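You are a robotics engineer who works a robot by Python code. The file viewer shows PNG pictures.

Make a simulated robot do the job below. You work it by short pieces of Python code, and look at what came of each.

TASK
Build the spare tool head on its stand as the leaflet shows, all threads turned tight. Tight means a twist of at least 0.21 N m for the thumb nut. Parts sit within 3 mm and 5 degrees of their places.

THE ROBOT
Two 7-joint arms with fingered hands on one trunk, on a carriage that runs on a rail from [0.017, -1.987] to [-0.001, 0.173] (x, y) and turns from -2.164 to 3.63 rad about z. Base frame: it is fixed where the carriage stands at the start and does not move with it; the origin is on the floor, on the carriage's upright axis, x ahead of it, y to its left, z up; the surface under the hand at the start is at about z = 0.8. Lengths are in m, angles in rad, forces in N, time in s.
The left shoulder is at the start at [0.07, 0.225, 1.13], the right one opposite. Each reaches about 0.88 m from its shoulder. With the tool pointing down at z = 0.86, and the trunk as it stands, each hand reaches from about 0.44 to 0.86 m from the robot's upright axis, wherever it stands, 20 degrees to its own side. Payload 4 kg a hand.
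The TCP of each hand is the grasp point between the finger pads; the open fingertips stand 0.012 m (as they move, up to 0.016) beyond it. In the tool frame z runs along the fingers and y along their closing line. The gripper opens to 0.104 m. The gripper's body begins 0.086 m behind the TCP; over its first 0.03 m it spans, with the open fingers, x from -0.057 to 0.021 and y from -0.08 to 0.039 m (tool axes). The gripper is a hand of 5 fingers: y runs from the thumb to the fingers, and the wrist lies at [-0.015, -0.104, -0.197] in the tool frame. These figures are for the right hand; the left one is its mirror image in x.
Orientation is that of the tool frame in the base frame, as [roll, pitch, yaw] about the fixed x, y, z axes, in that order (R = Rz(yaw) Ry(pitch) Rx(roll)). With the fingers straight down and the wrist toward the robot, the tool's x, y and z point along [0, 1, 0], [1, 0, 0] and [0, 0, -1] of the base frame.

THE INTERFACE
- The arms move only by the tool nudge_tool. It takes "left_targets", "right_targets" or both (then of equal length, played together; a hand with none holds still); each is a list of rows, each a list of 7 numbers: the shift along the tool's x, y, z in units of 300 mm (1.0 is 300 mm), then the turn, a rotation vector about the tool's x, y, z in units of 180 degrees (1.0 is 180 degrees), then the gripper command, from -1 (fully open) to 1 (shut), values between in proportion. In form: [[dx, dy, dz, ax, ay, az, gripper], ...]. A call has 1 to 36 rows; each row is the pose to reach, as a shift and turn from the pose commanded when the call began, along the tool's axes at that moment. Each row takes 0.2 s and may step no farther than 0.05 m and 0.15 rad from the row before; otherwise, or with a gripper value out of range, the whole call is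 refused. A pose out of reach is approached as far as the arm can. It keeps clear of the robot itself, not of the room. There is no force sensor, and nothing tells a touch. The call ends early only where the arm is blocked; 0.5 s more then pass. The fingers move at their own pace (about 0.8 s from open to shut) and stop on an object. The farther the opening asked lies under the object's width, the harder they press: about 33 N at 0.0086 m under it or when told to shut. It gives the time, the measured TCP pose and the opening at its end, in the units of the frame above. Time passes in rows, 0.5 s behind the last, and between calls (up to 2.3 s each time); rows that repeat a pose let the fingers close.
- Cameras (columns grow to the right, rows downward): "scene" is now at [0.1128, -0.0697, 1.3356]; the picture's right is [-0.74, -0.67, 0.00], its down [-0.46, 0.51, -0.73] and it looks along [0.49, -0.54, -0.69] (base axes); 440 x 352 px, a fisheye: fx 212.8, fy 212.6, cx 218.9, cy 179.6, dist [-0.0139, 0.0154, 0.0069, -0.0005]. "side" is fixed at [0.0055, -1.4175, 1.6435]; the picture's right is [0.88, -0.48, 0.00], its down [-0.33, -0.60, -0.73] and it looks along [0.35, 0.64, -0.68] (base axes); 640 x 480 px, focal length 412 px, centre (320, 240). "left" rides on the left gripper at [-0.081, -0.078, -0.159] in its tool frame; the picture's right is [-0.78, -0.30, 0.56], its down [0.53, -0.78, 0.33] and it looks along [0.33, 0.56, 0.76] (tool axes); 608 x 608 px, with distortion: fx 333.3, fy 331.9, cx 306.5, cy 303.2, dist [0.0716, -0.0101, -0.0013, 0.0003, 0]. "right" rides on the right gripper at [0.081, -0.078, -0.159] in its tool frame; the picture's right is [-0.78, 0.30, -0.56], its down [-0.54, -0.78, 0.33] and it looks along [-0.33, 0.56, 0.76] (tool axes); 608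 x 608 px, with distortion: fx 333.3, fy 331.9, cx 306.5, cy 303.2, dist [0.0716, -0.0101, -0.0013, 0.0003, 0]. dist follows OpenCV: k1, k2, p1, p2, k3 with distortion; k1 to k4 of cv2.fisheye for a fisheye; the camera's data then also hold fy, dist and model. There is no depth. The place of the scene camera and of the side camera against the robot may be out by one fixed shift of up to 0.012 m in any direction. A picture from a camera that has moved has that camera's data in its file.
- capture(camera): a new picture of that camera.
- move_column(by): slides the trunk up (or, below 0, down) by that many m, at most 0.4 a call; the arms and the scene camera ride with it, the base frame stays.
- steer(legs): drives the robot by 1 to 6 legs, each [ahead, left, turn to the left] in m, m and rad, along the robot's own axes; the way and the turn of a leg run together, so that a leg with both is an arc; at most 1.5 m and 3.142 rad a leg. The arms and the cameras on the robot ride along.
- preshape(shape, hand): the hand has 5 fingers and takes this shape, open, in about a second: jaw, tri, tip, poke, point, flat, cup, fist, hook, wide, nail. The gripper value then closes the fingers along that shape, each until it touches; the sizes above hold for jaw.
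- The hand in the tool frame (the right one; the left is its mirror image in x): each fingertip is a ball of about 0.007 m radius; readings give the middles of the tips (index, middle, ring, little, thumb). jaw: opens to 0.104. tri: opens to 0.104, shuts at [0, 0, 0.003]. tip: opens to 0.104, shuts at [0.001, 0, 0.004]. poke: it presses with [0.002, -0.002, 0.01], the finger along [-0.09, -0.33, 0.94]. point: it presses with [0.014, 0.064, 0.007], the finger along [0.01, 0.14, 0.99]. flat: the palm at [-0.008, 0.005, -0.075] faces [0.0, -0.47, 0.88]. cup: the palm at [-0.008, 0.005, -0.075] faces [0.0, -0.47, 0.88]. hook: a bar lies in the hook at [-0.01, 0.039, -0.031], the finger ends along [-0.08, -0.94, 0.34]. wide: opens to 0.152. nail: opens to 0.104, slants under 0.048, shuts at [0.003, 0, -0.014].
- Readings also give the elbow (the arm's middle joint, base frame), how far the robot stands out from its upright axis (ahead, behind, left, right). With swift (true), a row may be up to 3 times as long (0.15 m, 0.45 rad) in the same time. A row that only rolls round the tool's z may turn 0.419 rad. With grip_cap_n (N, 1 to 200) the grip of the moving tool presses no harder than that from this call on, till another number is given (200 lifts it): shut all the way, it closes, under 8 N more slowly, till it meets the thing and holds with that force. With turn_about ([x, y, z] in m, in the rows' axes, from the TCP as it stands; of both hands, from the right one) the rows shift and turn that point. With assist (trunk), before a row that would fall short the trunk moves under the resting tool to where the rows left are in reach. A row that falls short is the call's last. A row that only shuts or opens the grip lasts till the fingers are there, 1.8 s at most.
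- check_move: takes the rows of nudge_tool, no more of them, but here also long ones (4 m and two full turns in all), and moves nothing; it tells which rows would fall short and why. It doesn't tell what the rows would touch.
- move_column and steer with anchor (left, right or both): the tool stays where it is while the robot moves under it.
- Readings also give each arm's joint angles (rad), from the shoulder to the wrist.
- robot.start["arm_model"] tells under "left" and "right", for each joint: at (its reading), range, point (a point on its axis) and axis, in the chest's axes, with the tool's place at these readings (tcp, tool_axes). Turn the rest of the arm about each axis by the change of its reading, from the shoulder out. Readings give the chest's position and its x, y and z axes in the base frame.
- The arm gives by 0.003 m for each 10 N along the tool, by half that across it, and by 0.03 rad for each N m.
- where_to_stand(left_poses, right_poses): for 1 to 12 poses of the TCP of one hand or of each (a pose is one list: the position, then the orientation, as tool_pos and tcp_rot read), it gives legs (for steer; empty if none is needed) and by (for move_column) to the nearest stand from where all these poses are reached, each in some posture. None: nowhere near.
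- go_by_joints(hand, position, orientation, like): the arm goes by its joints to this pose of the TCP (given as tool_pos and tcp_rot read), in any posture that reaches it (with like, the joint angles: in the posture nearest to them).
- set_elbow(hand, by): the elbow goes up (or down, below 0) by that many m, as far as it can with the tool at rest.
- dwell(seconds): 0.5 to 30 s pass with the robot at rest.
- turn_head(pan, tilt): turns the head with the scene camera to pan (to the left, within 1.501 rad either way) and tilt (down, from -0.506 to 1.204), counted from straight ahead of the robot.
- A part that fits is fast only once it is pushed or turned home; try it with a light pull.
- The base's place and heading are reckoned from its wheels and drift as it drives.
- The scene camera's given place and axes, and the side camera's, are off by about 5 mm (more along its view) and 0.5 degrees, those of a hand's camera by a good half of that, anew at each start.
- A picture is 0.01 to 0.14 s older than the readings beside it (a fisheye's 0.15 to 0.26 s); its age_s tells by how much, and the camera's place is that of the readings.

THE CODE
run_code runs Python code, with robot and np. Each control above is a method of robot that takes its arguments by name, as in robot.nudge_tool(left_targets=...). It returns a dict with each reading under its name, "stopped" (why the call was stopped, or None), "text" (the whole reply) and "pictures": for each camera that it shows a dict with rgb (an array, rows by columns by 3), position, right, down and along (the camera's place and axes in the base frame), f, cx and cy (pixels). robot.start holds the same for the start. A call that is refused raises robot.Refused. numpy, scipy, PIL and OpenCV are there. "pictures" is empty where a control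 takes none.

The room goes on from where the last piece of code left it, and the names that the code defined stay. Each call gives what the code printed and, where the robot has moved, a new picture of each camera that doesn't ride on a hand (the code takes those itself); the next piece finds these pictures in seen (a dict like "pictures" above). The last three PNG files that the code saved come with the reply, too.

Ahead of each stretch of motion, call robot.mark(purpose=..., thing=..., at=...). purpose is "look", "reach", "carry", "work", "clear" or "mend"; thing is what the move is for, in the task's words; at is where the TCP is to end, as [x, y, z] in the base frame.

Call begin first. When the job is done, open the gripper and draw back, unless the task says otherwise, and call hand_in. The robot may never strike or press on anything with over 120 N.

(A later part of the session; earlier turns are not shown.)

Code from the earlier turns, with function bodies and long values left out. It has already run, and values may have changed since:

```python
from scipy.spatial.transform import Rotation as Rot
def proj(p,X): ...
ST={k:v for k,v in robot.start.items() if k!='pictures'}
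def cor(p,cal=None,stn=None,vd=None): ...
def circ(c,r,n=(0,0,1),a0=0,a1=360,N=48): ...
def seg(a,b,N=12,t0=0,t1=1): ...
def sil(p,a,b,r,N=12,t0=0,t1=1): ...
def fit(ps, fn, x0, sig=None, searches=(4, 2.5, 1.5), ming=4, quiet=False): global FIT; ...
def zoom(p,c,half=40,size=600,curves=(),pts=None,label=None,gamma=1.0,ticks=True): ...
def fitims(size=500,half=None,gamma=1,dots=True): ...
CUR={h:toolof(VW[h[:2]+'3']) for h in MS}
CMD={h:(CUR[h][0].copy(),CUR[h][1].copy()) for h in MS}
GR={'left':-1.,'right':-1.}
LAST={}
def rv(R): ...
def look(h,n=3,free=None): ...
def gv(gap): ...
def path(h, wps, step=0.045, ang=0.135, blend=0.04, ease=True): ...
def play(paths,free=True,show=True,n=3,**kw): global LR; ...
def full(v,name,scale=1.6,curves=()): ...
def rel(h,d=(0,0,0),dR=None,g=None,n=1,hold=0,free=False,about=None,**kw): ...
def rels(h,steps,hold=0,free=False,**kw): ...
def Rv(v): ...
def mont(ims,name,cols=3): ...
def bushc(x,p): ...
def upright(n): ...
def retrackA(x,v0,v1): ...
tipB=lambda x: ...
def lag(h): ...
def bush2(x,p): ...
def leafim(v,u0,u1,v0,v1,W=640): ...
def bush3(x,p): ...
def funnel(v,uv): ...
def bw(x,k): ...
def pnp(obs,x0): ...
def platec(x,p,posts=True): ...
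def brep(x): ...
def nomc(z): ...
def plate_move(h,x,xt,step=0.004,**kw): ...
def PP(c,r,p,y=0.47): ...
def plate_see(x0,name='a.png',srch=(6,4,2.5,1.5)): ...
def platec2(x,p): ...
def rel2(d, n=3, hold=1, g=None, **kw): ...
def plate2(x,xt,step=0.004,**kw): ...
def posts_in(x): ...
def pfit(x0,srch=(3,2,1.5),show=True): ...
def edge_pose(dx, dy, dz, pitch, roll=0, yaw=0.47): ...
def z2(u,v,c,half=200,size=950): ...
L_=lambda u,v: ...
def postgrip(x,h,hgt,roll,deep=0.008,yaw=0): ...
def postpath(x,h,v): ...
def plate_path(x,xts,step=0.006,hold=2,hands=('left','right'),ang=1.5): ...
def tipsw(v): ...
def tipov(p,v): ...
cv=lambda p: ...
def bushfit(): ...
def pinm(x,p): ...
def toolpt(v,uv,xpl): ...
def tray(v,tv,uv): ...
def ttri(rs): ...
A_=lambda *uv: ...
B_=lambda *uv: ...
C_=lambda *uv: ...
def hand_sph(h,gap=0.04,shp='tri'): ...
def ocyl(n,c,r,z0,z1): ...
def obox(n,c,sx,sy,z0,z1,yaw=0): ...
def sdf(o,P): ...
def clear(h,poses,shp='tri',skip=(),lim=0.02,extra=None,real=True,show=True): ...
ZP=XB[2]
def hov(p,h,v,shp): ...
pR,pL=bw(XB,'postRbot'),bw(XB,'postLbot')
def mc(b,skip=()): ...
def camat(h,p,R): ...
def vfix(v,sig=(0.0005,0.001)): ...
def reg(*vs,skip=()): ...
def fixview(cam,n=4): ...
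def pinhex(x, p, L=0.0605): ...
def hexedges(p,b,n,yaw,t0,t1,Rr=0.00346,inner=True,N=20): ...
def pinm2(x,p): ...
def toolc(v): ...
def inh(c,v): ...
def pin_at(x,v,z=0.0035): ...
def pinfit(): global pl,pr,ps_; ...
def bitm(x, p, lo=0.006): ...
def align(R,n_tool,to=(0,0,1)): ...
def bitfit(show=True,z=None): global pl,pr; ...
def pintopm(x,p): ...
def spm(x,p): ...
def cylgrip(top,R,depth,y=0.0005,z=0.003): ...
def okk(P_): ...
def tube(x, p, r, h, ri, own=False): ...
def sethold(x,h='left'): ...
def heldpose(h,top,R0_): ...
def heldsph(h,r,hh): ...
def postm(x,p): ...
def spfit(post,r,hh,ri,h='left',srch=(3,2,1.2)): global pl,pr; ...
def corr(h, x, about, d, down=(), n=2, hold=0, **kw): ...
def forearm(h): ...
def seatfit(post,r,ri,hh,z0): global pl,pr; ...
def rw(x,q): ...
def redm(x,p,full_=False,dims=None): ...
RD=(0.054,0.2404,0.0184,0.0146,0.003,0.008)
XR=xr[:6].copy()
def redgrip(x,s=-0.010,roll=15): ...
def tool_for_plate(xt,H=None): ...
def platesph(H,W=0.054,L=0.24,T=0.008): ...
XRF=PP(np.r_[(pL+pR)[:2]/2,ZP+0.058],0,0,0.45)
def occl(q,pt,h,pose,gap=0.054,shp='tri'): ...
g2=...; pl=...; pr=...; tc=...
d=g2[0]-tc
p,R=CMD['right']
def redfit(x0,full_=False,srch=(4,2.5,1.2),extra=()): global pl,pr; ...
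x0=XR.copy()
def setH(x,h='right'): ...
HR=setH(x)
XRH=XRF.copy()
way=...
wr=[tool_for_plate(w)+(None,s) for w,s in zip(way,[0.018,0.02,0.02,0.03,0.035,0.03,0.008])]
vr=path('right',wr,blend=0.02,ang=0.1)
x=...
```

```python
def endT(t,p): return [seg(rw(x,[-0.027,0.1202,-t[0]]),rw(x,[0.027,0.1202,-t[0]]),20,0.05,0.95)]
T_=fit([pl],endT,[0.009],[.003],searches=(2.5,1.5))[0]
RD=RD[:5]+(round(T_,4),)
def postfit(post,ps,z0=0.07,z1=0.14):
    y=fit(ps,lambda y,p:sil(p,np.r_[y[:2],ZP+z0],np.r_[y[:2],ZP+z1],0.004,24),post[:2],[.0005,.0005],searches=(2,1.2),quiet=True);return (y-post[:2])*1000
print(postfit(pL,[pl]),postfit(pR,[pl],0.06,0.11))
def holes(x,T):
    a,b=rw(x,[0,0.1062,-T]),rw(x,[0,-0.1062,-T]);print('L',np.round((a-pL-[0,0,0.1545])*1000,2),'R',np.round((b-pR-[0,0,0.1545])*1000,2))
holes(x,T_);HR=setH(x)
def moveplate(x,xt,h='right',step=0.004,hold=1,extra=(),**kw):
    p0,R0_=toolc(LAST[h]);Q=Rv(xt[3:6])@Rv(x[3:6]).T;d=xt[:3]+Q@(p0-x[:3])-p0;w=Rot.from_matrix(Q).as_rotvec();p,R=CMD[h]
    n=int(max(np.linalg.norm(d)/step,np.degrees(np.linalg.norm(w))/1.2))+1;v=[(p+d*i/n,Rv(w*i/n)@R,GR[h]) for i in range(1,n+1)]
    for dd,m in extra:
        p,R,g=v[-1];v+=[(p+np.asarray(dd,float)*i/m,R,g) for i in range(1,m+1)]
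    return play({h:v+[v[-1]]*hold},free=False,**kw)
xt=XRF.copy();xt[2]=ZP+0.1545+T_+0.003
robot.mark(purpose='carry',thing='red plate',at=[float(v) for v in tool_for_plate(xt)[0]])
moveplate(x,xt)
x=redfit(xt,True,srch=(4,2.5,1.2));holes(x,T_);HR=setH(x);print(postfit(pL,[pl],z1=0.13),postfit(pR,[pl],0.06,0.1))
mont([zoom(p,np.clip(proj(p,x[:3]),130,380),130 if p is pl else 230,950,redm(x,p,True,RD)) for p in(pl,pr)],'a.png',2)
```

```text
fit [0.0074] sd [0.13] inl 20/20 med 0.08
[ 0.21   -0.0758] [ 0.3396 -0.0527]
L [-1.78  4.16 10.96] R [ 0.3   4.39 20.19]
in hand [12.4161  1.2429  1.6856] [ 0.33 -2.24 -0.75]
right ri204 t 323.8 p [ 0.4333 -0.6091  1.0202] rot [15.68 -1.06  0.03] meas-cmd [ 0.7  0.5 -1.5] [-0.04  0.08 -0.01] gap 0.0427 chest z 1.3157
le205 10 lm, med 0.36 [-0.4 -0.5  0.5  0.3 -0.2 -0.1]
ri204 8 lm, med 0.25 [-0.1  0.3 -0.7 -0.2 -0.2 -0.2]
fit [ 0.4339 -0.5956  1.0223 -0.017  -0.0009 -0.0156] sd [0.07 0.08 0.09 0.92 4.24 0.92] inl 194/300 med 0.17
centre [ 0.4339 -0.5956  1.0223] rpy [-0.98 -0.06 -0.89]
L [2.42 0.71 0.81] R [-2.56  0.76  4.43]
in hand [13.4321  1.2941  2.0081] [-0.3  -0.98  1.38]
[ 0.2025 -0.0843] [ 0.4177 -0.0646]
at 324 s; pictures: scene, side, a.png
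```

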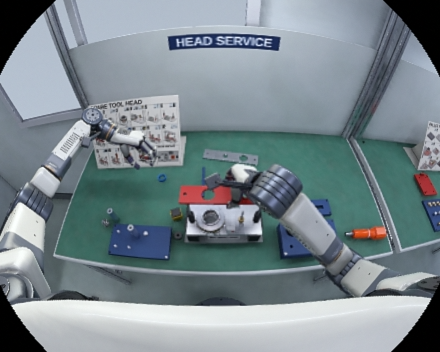

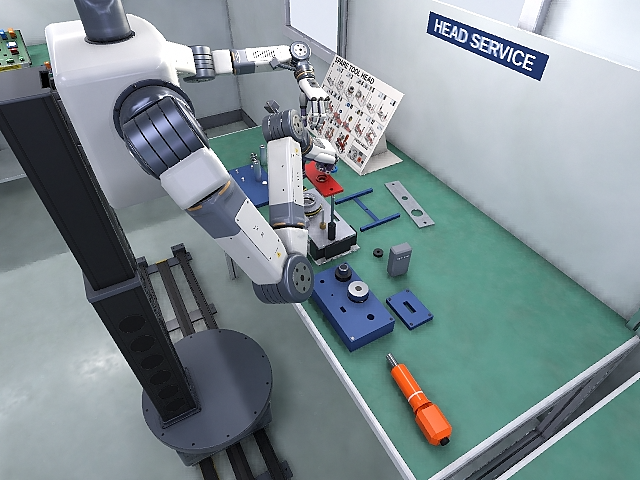

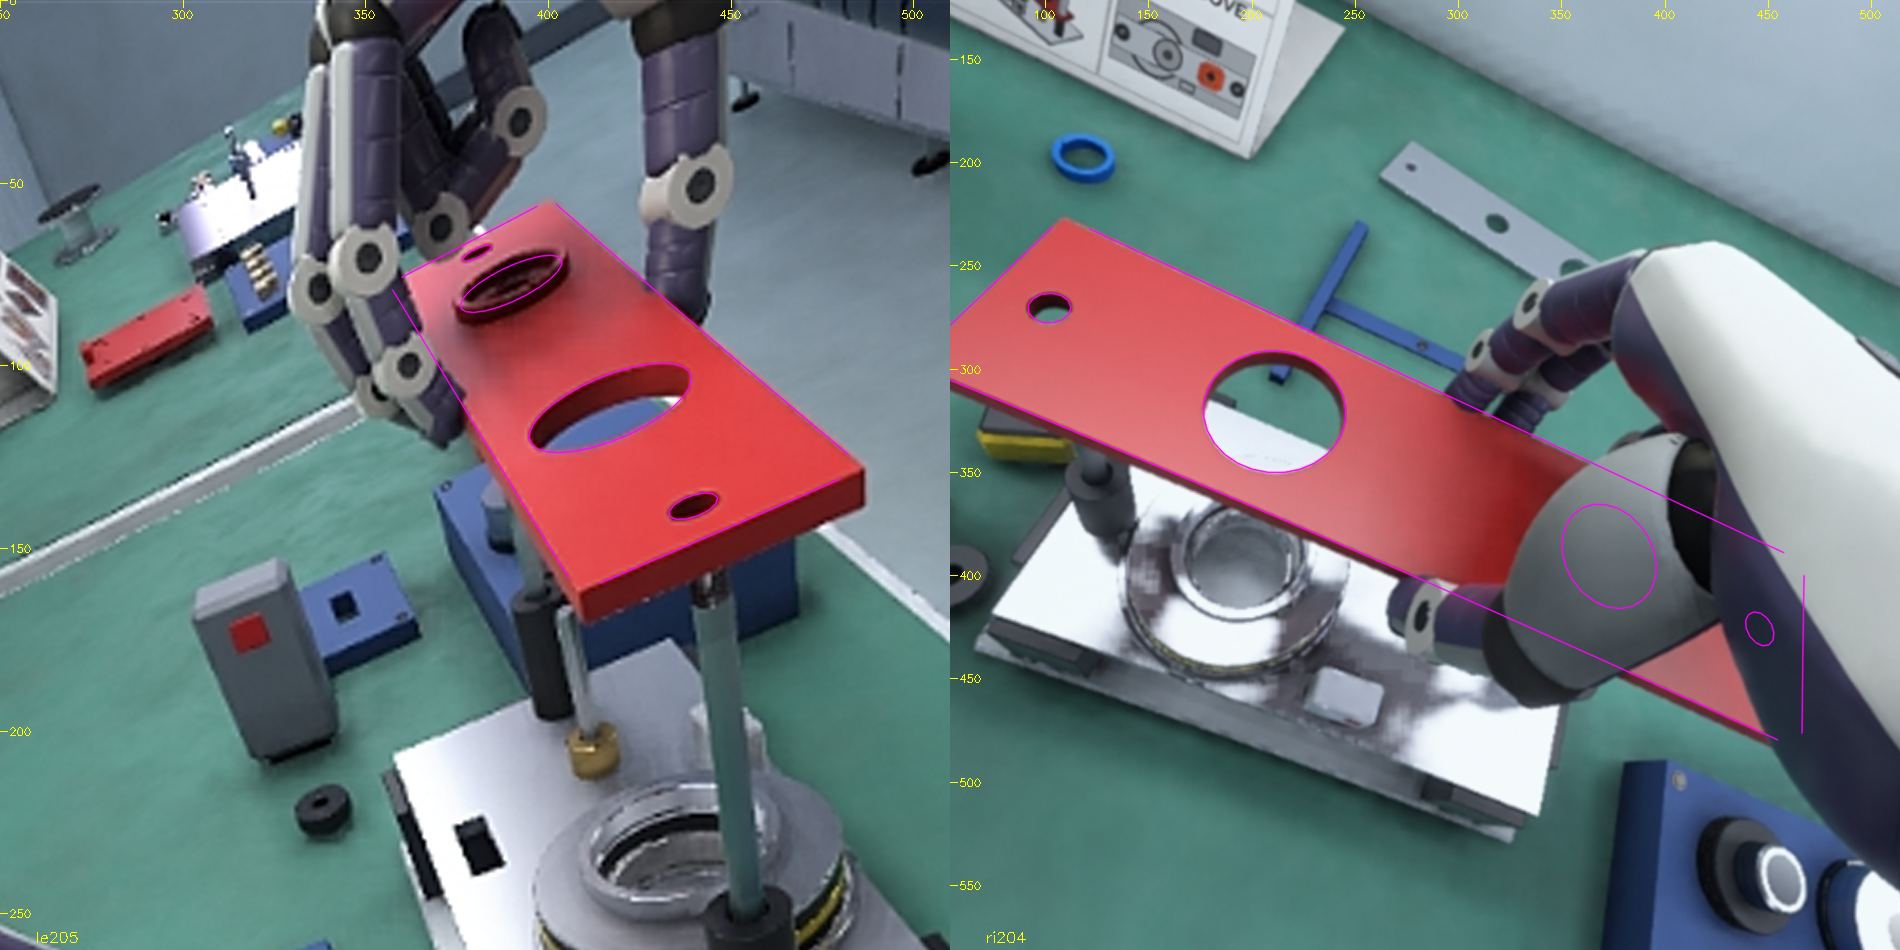

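```python
pl,pr=cor(LAST['left']),cor(LAST['right'])
ims=[]
for p in (pl,pr):
    for post in (pL,pR):
        u=proj(p,np.array([post+[0,0,0.1545]]))[0]
        ims.append(zoom(p,u,45,600,redm(x,p,True,dims=RD)+[circ(post+[0,0,0.1545],0.004,N=16)]))
mont(ims,'a.png',2)
full(pl,'b.png',2);
print(pL,pR,CMD['right'][0],CUR['right'][0],ST['right_finger_gap'],ST['right_fingertips'])
```

```text
[ 0.4331 -0.4903  0.8578] [ 0.4348 -0.7027  0.8578] [ 0.4326 -0.6097  1.0217] [ 0.4333 -0.6091  1.0202] 0.0427 [[0.0081, 0.0327, 0.004], [-0.0087, 0.0319, 0.0034], [-0.0248, -0.004, -0.0663], [-0.0368, -0.0058, -0.0699], [0.0009, -0.0309, 0.0027]]
at 324 s; pictures: a.png, b.png
```

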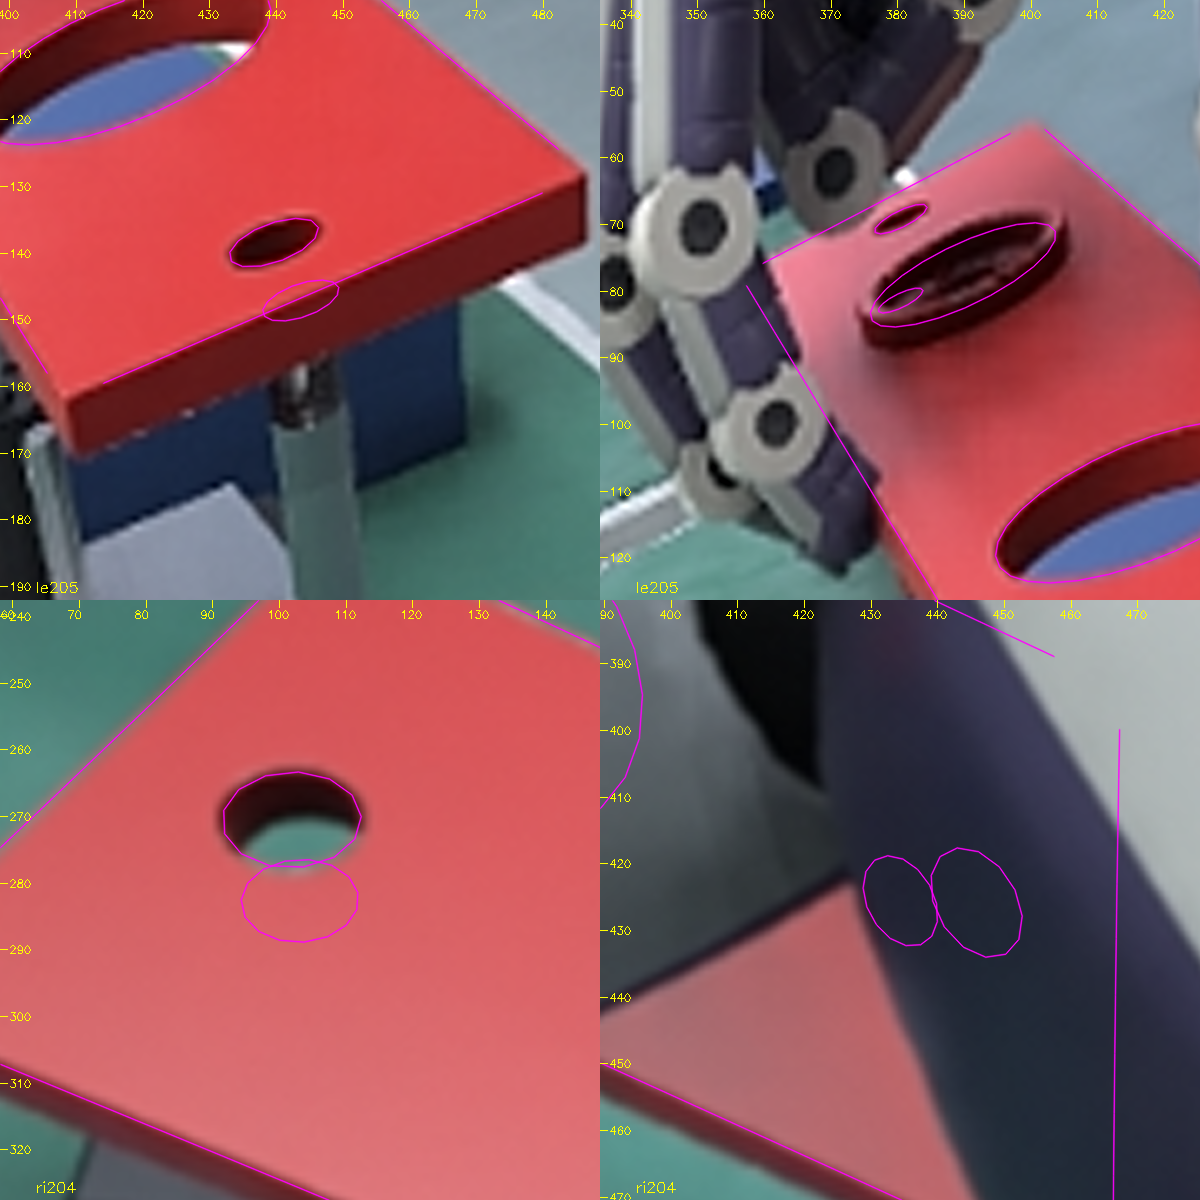

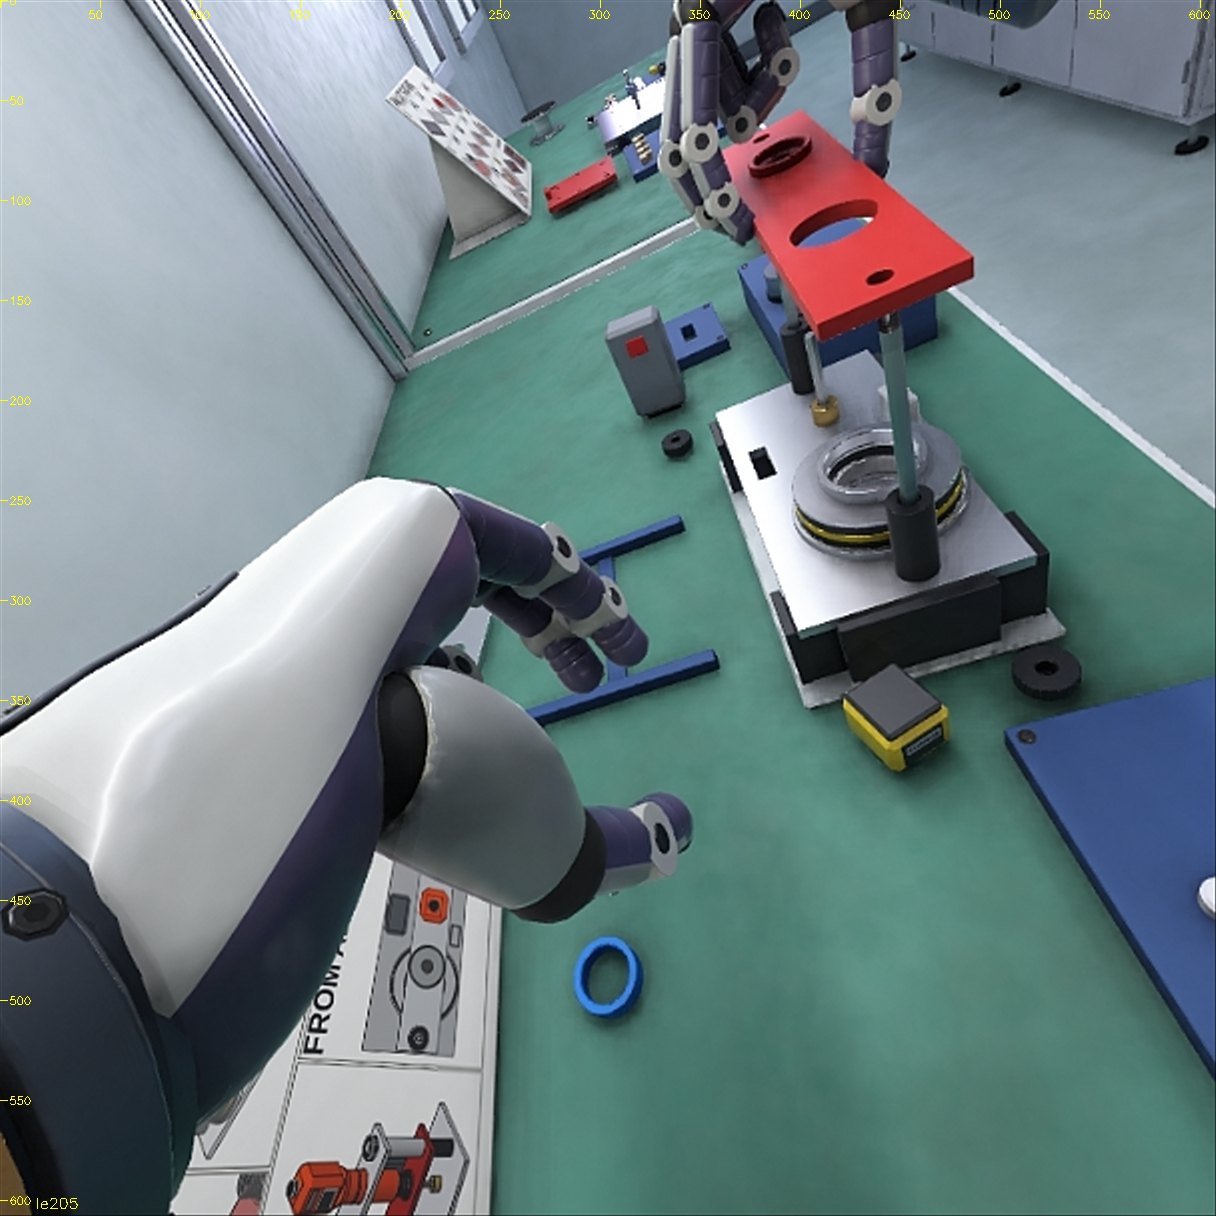

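```python
robot.mark(purpose="carry",thing="red plate",at=[0.433,-0.61,0.915])
xt=np.array([0.4342,-0.5965,1.0235,0,0,0.0079])
def moveplate2(x,xt,pre=(),h='right',step=0.004,hold=1,extra=(),**kw):
    p0,R0_=toolc(LAST[h]);Q=Rv(xt[3:6])@Rv(x[3:6]).T;d=xt[:3]+Q@(p0-x[:3])-p0;w=Rot.from_matrix(Q).as_rotvec();p,R=CMD[h];v=[]
    for dd in pre: v.append((p+np.asarray(dd),R,GR[h]))
    ps=v[-1][0] if v else p;pe=p+d
    n=int(max(np.linalg.norm(pe-ps)/step,np.degrees(np.linalg.norm(w))/1.2))+1;v+=[(ps+(pe-ps)*i/n,Rv(w*i/n)@R,GR[h]) for i in range(1,n+1)]
    for dd,m in extra:
        p,R,g=v[-1];v+=[(p+np.asarray(dd,float)*i/m,R,g) for i in range(1,m+1)]
    return play({h:v+[v[-1]]*hold},free=False,**kw)
moveplate2(x,xt,pre=[(0,0,0.002)])
x=redfit(xt,True);holes(x,T_);HR=setH(x)
mont(fitims(900),'a.png',2)
```

```text
right ri206 t 324.9 p [ 0.433  -0.612   1.0209] rot [16.47 -1.02  1.18] meas-cmd [-0.2 -1.4 -1.8] [-0.22  0.07 -0.19] gap 0.0422 chest z 1.3157
le207 11 lm, med 0.38 [-0.4 -0.4  0.5  0.3 -0.2  0.1]
ri206 8 lm, med 0.31 [-0.6 -0.5 -0.4  0.7 -0.9  0.4]
fit [ 0.4338 -0.5977  1.0231  0.004  -0.0063  0.0274] sd [0.07 0.08 0.08 0.88 3.81 0.94] inl 192/300 med 0.13
centre [ 0.4338 -0.5977  1.0231] rpy [ 0.22 -0.36  1.57]
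L [-2.13 -1.28  3.83] R [ 2.02 -1.2   3.  ]
in hand [13.1736  1.0987  1.9613] [ 0.06  0.36 -1.32]
at 325 s; pictures: scene, side, a.png
```

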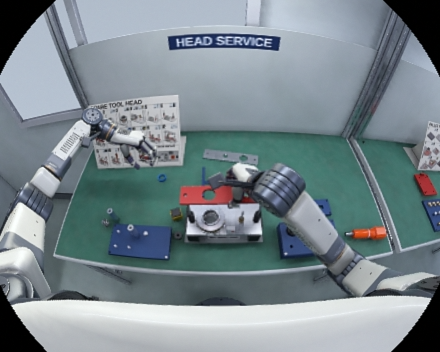

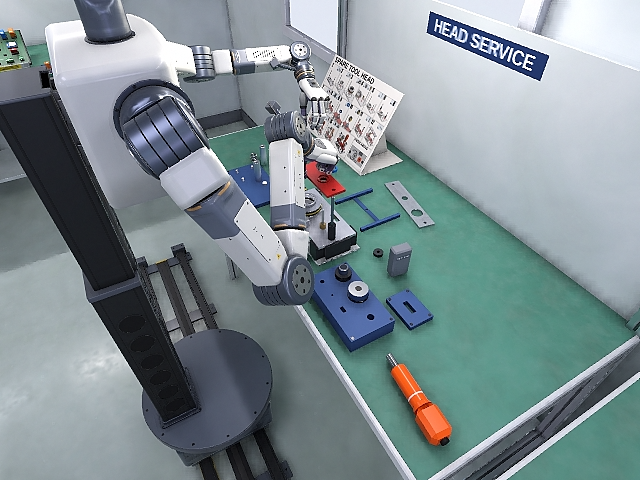

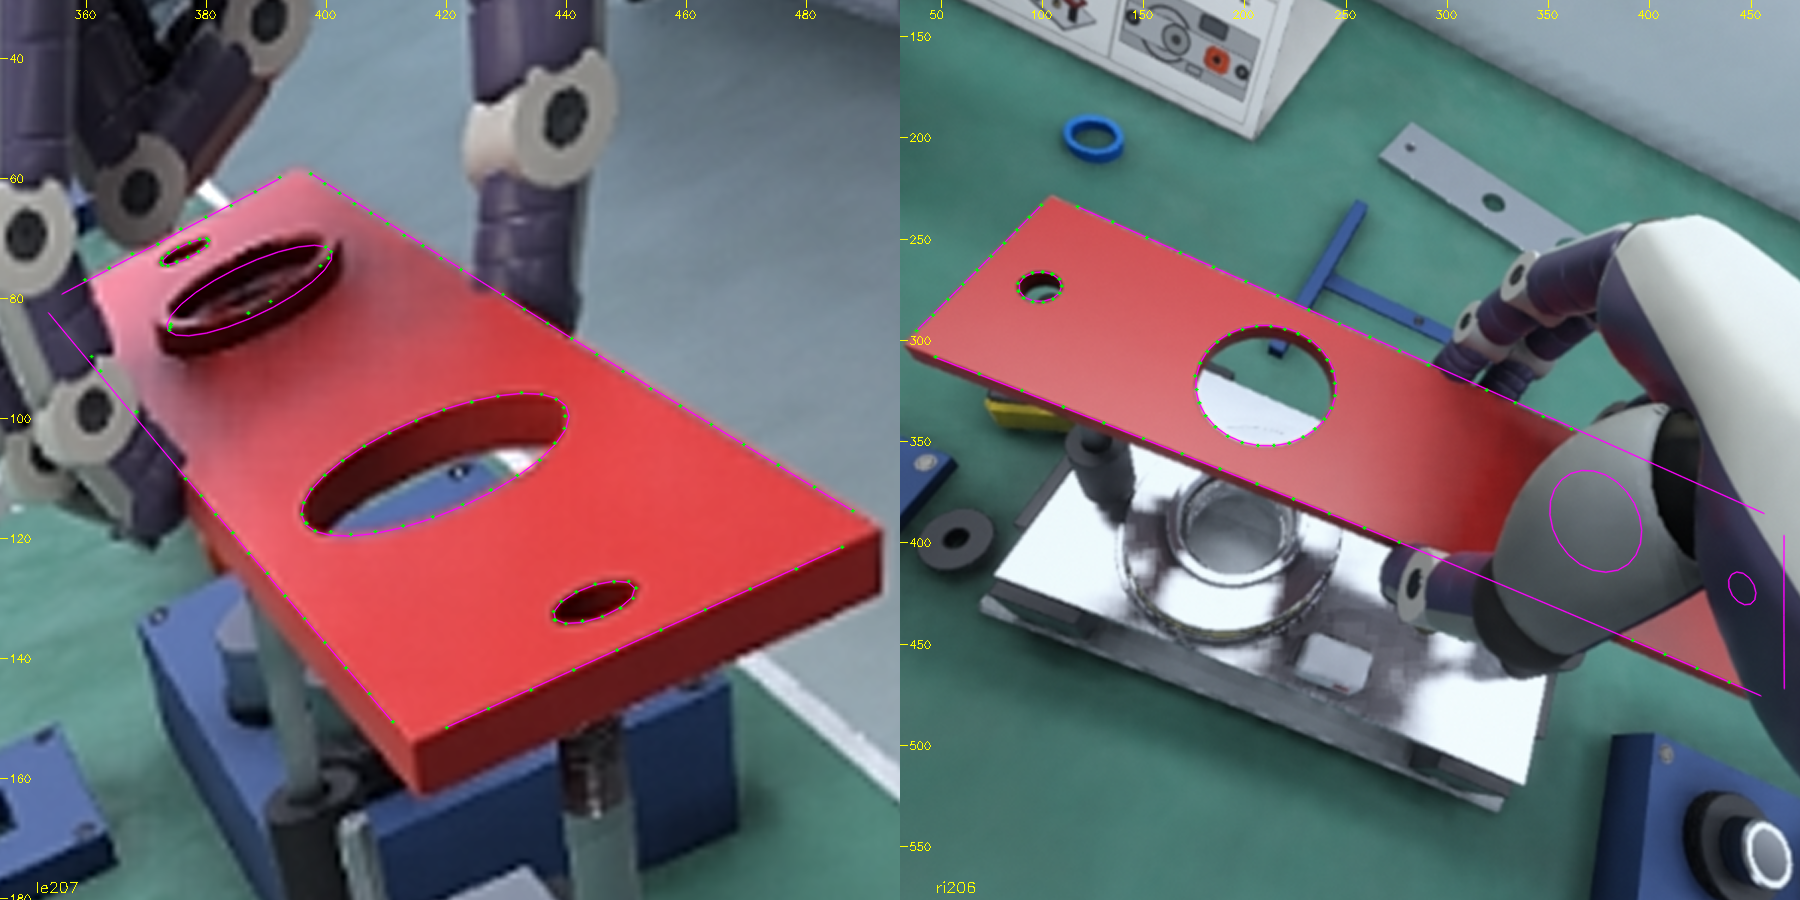

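```python
xt=np.array([0.4342,-0.5965,1.0230,np.radians(-0.6),0,0.0079])
holes(xt,T_)
moveplate2(x,xt)
x=redfit(xt,True);holes(x,T_);HR=setH(x)
print(postfit(pL,[pl,pr],0.06,0.13),postfit(pR,[pl],0.06,0.10))
mont(fitims(900),'a.png',2)
```

```text
L [ 0.25 -0.11  2.18] R [ 0.25 -0.1   4.4 ]
right ri208 t 325.6 p [ 0.4334 -0.6101  1.021 ] rot [15.79 -0.62  0.43] meas-cmd [ 0.1 -0.8 -1.7] [-0.08  0.12  0.17] gap 0.0422 chest z 1.3157
le209 11 lm, med 0.33 [-0.4 -0.4  0.5  0.4 -0.1 -0.1]
ri208 8 lm, med 0.15 [-0.7 -0.3 -0.6  0.2 -1.3  0.2]
fit [ 0.4341 -0.5959  1.0231 -0.0108  0.0003  0.0148] sd [0.08 0.08 0.09 0.98 4.09 1.09] inl 184/300 med 0.17
centre [ 0.4341 -0.5959  1.0231] rpy [-0.62  0.02  0.85]
L [-0.54  0.52  2.21] R [0.93 0.55 4.5 ]
in hand [13.1762  1.1993  1.9665] [-0.05 -0.16 -0.04]
[0.1882 0.048 ] [ 0.3115 -0.0418]
at 326 s; pictures: scene, side, a.png
```

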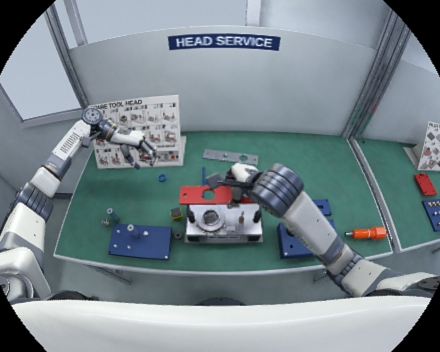

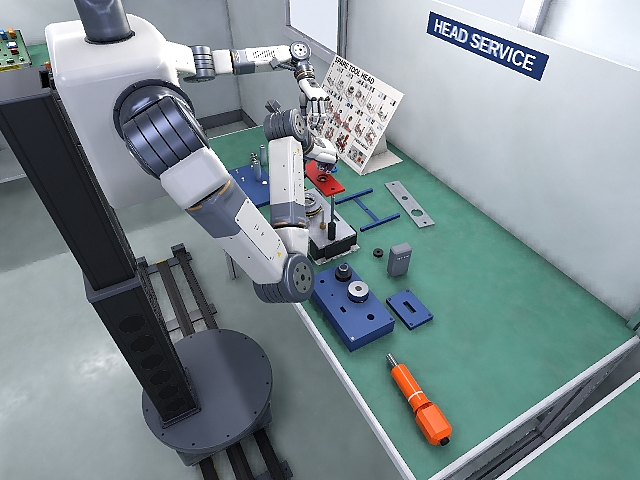

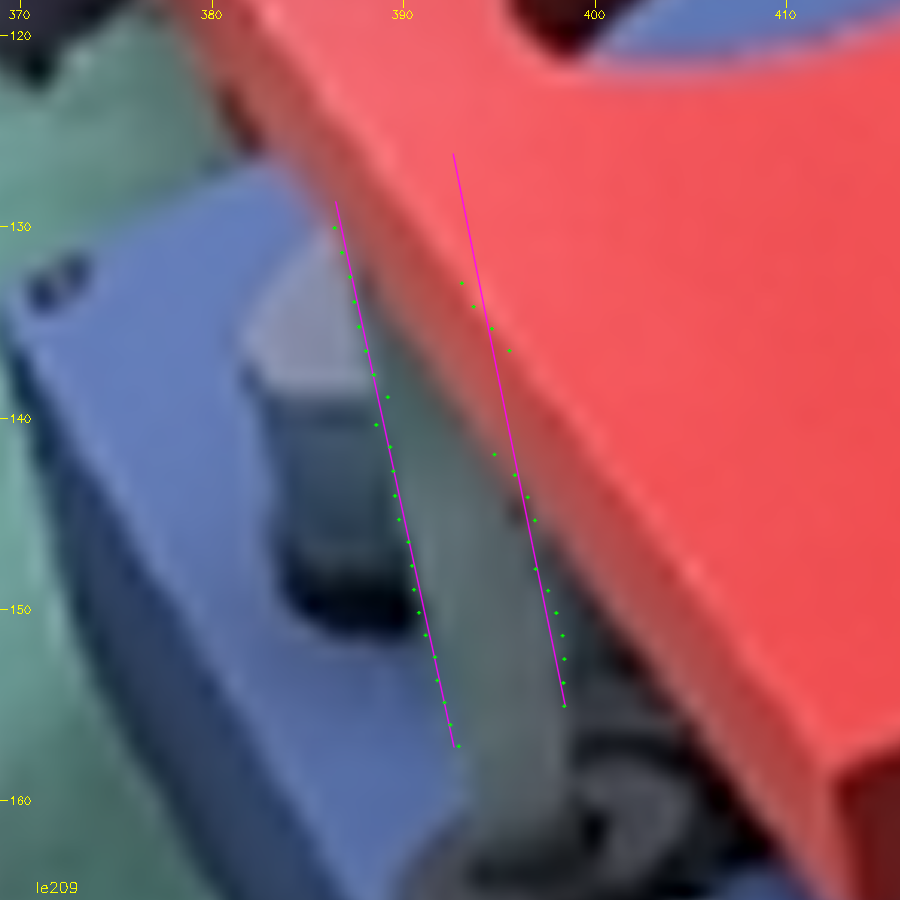

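```python
xt=np.array([0.4342,-0.5964,1.0229,np.radians(-0.6),0,0.0085])
moveplate2(x,xt,extra=[((0,0,-0.004),2)])
x=redfit(xt-[0,0,0.004,0,0,0],True);holes(x,T_);HR=setH(x)
mont(fitims(900),'a.png',2)
```

```text
right ri210 t 326.6 p [ 0.4338 -0.6108  1.0168] rot [15.83 -0.48 -0.06] meas-cmd [ 0.5 -1.  -1.7] [-0.06  0.28  0.04] gap 0.0422 chest z 1.3157
le211 10 lm, med 0.39 [-0.4 -0.4  0.5  0.2 -0.2 -0.1]
ri210 8 lm, med 0.23 [ 0.2 -0.3 -0.6  0.5  0.1 -0.4]
fit [ 0.4349 -0.5976  1.0193 -0.0103  0.0031  0.0061] sd [0.07 0.08 0.09 1.   4.19 0.99] inl 184/300 med 0.15
centre [ 0.4349 -0.5976  1.0193] rpy [-0.59  0.18  0.35]
L [ 1.14 -1.18 -1.46] R [ 0.75 -1.18  0.73]
in hand [13.1577  1.089   1.8874] [0.06 0.07 0.02]
at 327 s; pictures: scene, side, a.png
```

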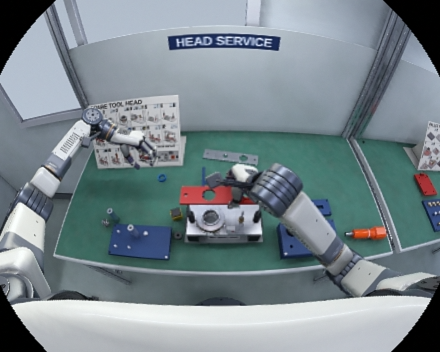

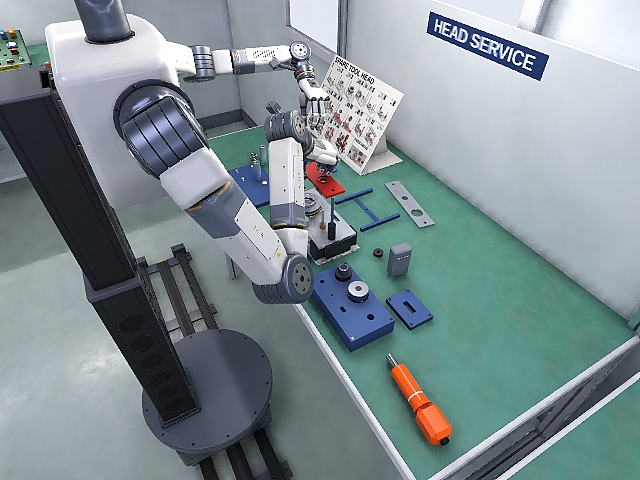

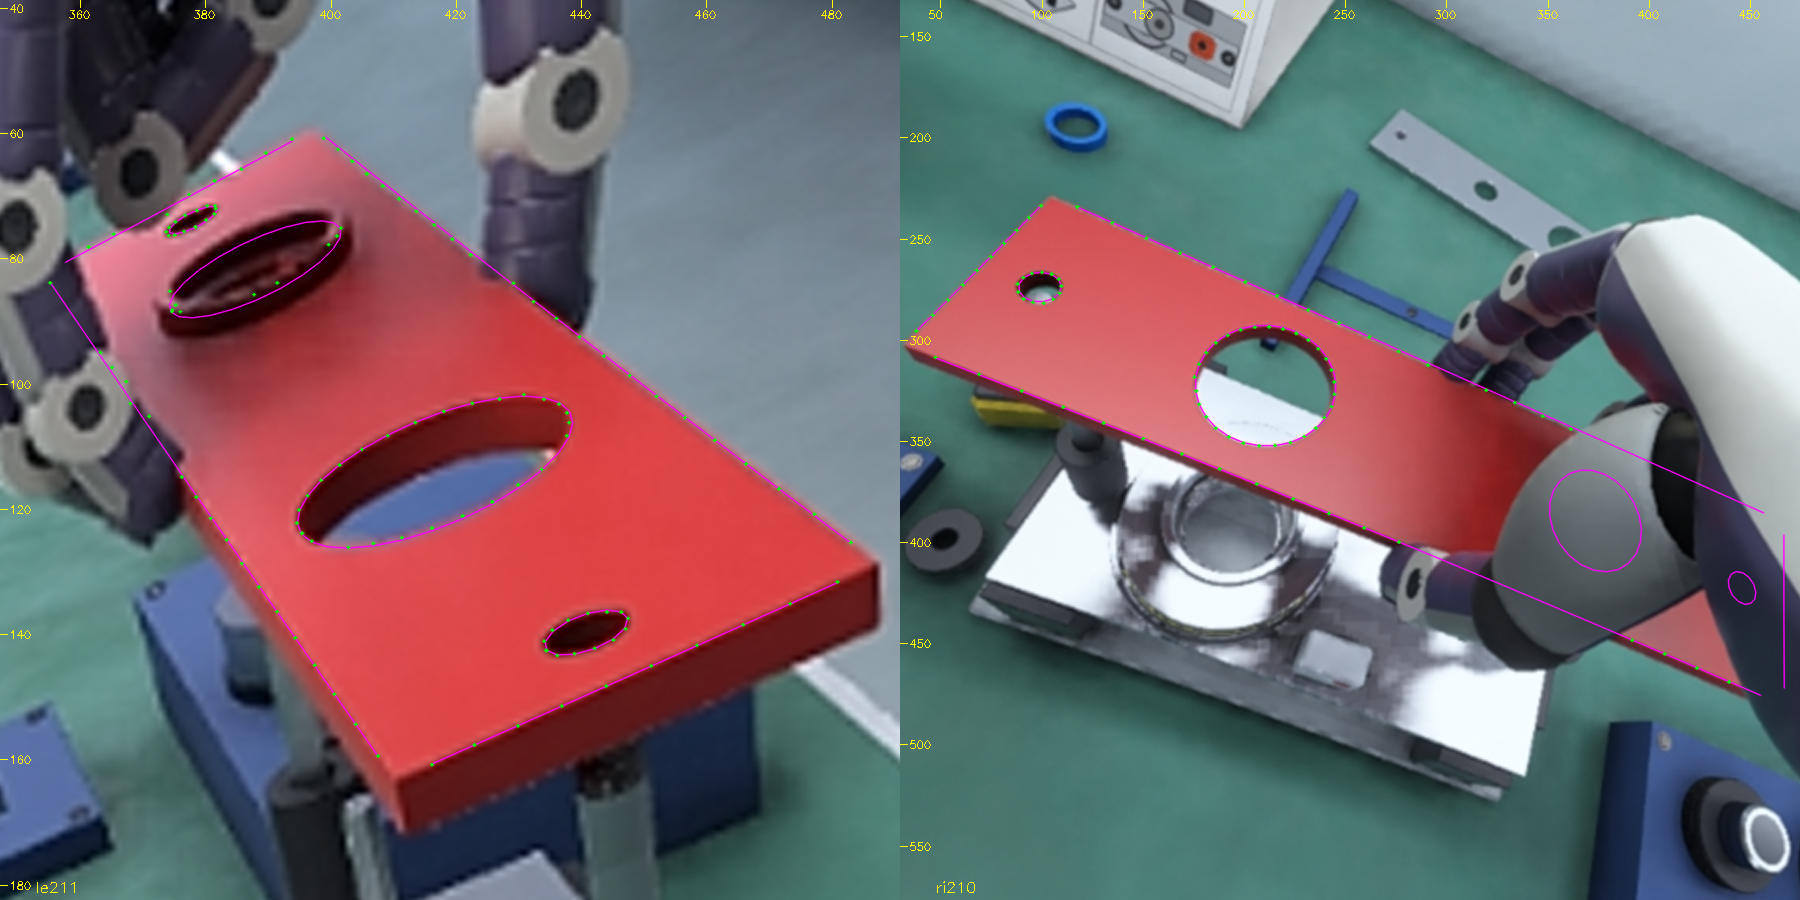

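```python
a0=zoom(pr,rw(x,[0,0.1062,0]),22,600,[circ(pL+[0,0,0.1545],0.004,N=16)])
rels('right',[((-0.0004,0.0006,-0.0005),1),((0,0,-0.0055),3)],hold=1)
x=redfit(x-[0,0,0.006,0,0,0],True);holes(x,T_);HR=setH(x)
mont(fitims(600)+[a0,zoom(pr,rw(x,[0,0.1062,0]),22,600,[circ(pL+[0,0,0.1545],0.004,N=16)])],'a.png',2)
```

```text
right ri212 t 327.8 p [ 0.4334 -0.6094  1.0139] rot [15.72 -0.46 -0.03] meas-cmd [ 0.6 -0.1  1.4] [-0.17  0.29  0.07] gap 0.0422 chest z 1.3157
le213 11 lm, med 0.58 [-0.3 -0.6  0.2  0.1 -0.4  0.1]
ri212 8 lm, med 0.32 [-0.4  0.4  0.9 -0.1 -0.1  0.2]
fit [ 0.4346 -0.5959  1.0141 -0.0129  0.0043  0.0071] sd [0.07 0.08 0.09 0.96 4.37 0.97] inl 203/300 med 0.18
centre [ 0.4346 -0.5959  1.0141] rpy [-0.74  0.25  0.41]
L [ 0.73  0.43 -6.95] R [ 0.56  0.45 -4.21]
in hand [13.1686  1.1361  2.4412] [ 0.03 -0.06 -0.05]
at 328 s; pictures: scene, side, a.png
```

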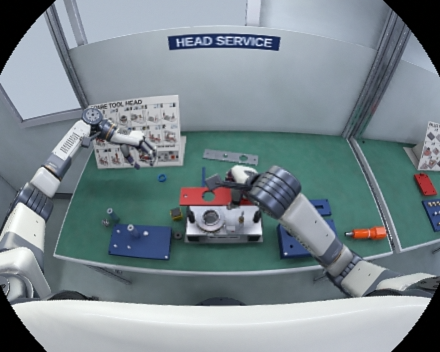

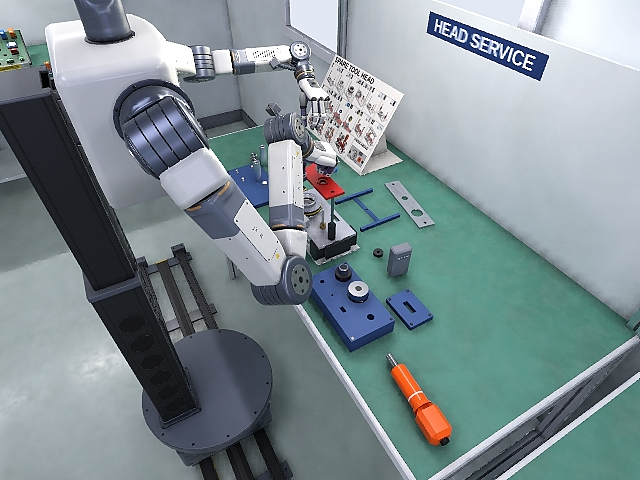

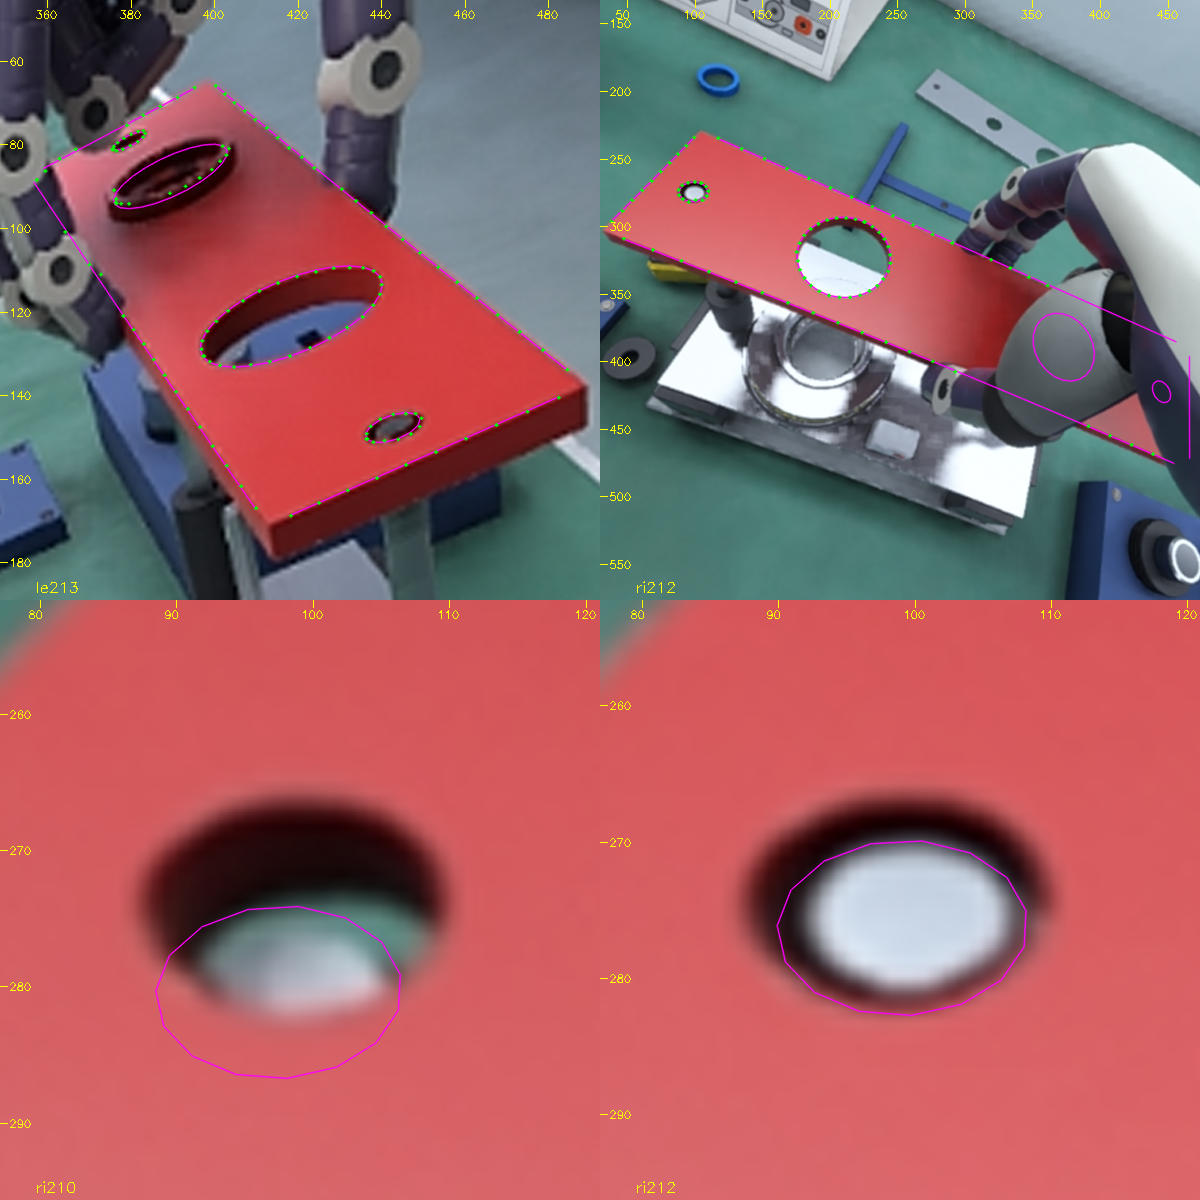

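```python
pT,RT=tool_for_plate(XRF);print(pT)
clear('right',[(pT+[0,0,z],RT,gv(0.043)) for z in np.linspace(0,0.1,11)]);clear('right',[(pT+[0,0,z],RT,gv(0.068)) for z in np.linspace(0,0.1,11)])
xt=np.array([0.4343,-0.5962,1.0115,np.radians(-0.1),0.0015,0.0075])
moveplate2(x,xt,extra=[((0,0,-0.018),6)])
x=redfit(xt-[0,0,0.018,0,0,0],True);holes(x,T_);HR=setH(x)
mont(fitims(900),'a.png',2)
```

```text
[ 0.4328 -0.6098  0.9144]
right clear: {'postR': (np.float64(4.5), 'palm', 0), 'pin': (np.float64(10.9), 'ring', 0)}
right clear: {'postR': (np.float64(4.5), 'palm', 0), 'pin': (np.float64(10.9), 'ring', 0)}
right ri214 t 329.5 p [ 0.4336 -0.6086  0.9922] rot [16.15 -0.97 -0.1 ] meas-cmd [1.  0.9 0.4] [-0.38 -0.06 -0.02] gap 0.0422 chest z 1.3153
le215 10 lm, med 0.43 [-0.4 -0.6  0.4  0.1 -0.4 -0.2]
ri214 9 lm, med 0.19 [ 0.2  0.5 -0.  -0.3  0.2 -0.8]
fit [ 0.4342 -0.5959  0.994   0.0025  0.0029  0.0005] sd [0.08 0.09 0.11 1.22 4.67 1.13] inl 180/300 med 0.26
centre [ 0.4342 -0.5959  0.994 ] rpy [0.14 0.17 0.03]
L [  0.98   0.58 -25.47] R [ -0.59   0.57 -26.  ]
in hand [13.1666  0.9916  1.821 ] [0.31 0.49 0.45]
at 329 s; pictures: scene, side, a.png
```

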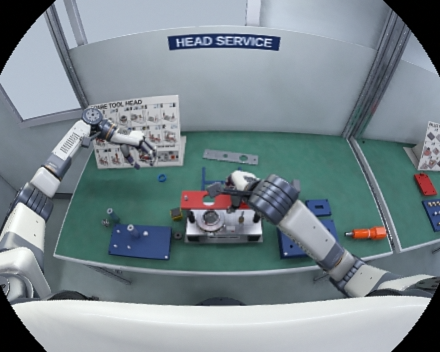

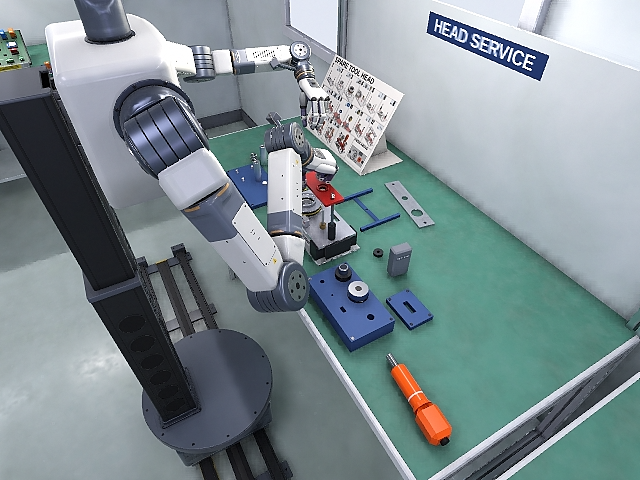

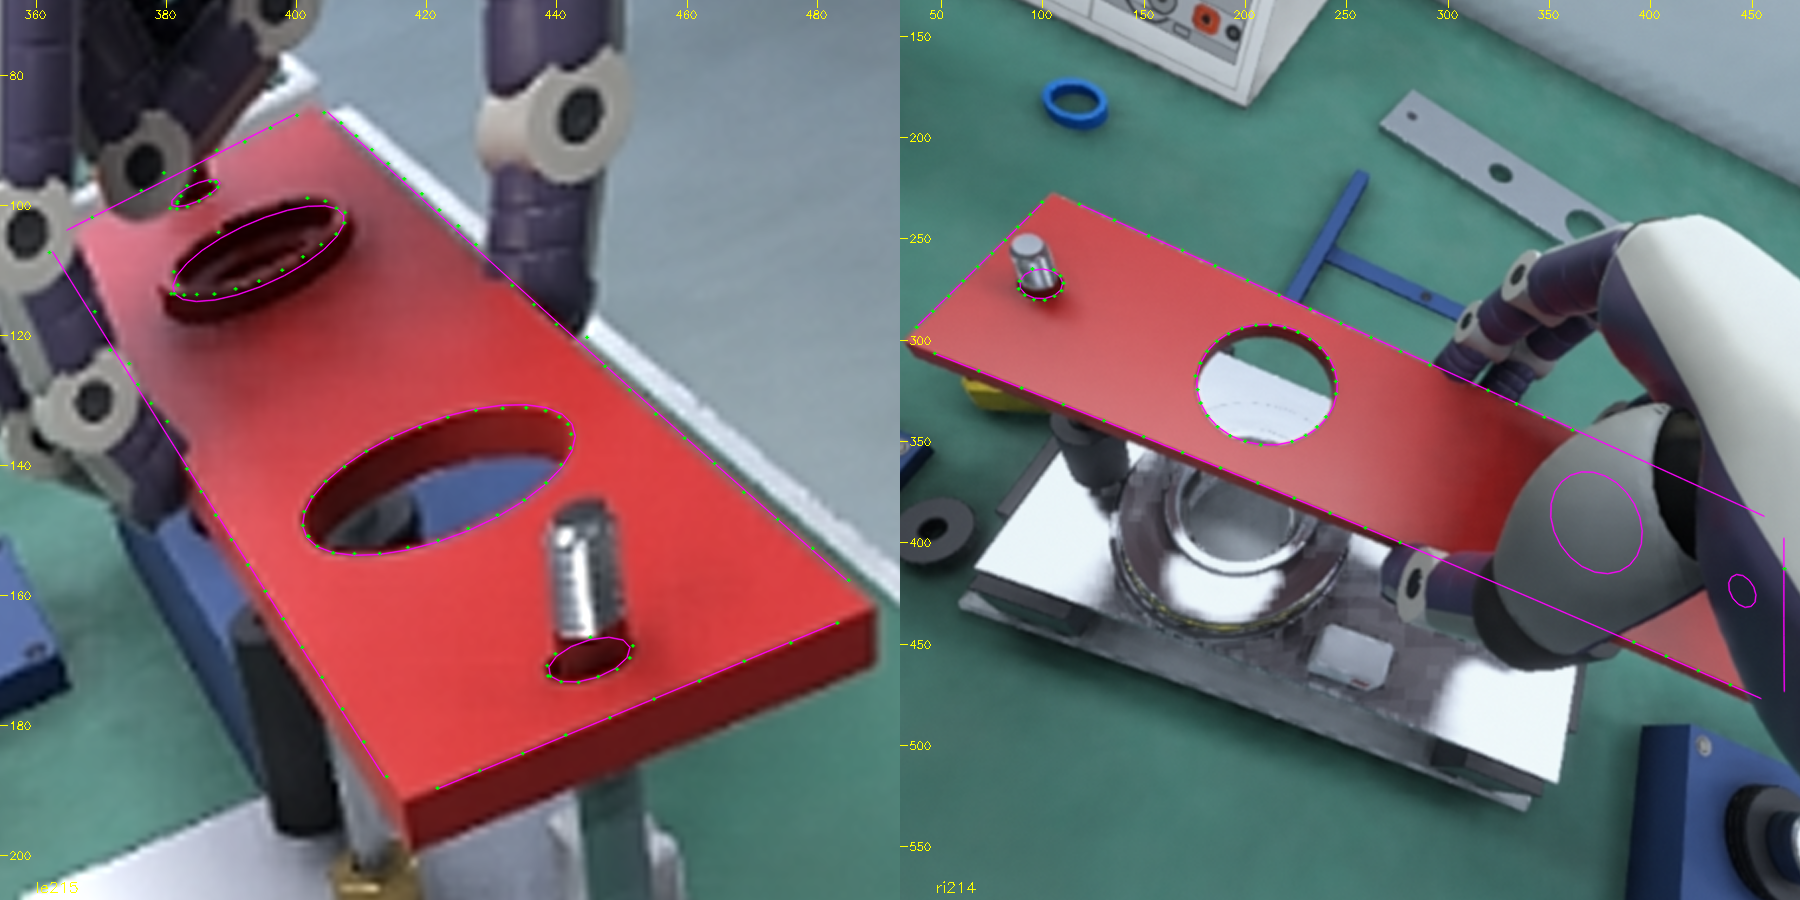

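```python
rels('right',[((-0.0001,-0.0003,-0.004),1),((0,0,-0.05),6),((0,0,-0.004),1)],hold=1)
x=redfit(x-[0,0,0.058,0,0,0],True);holes(x,T_);HR=setH(x)
full(pl,'b.png',2);mont(fitims(900),'a.png',2)
pT,RT=tool_for_plate(XRF);print(pT)
clear('right',[(pT+[0,0,z],RT,gv(0.043)) for z in np.linspace(0,0.02,5)]);
```

```text
right ri216 t 331.4 p [ 0.4329 -0.6104  0.9335] rot [16.49 -1.03 -0.09] meas-cmd [ 0.4 -0.6 -0.3] [-0.04 -0.12 -0.  ] gap 0.0422 chest z 1.3153
le217 11 lm, med 0.41 [-0.3 -0.6  0.3  0.1 -0.3  0.1]
ri216 9 lm, med 0.27 [-0.4 -0.4 -0.1 -0.3 -1.5 -0.3]
fit [ 0.4341 -0.596   0.9345 -0.0142  0.0057  0.0012] sd [0.08 0.09 0.15 1.74 5.18 1.08] inl 166/300 med 0.20
centre [ 0.4341 -0.596   0.9345] rpy [-0.81  0.32  0.07]
L [  0.79   0.36 -86.69] R [ -0.62   0.38 -83.67]
in hand [13.3518  1.2256  2.8985] [ 0.18 -1.38  0.03]
[ 0.4328 -0.6101  0.9145]
right clear: {'postR': (np.float64(3.1), 'palm', 0), 'pin': (np.float64(10.4), 'ring', 0)}
at 331 s; pictures: scene, side, b.png, a.png
```

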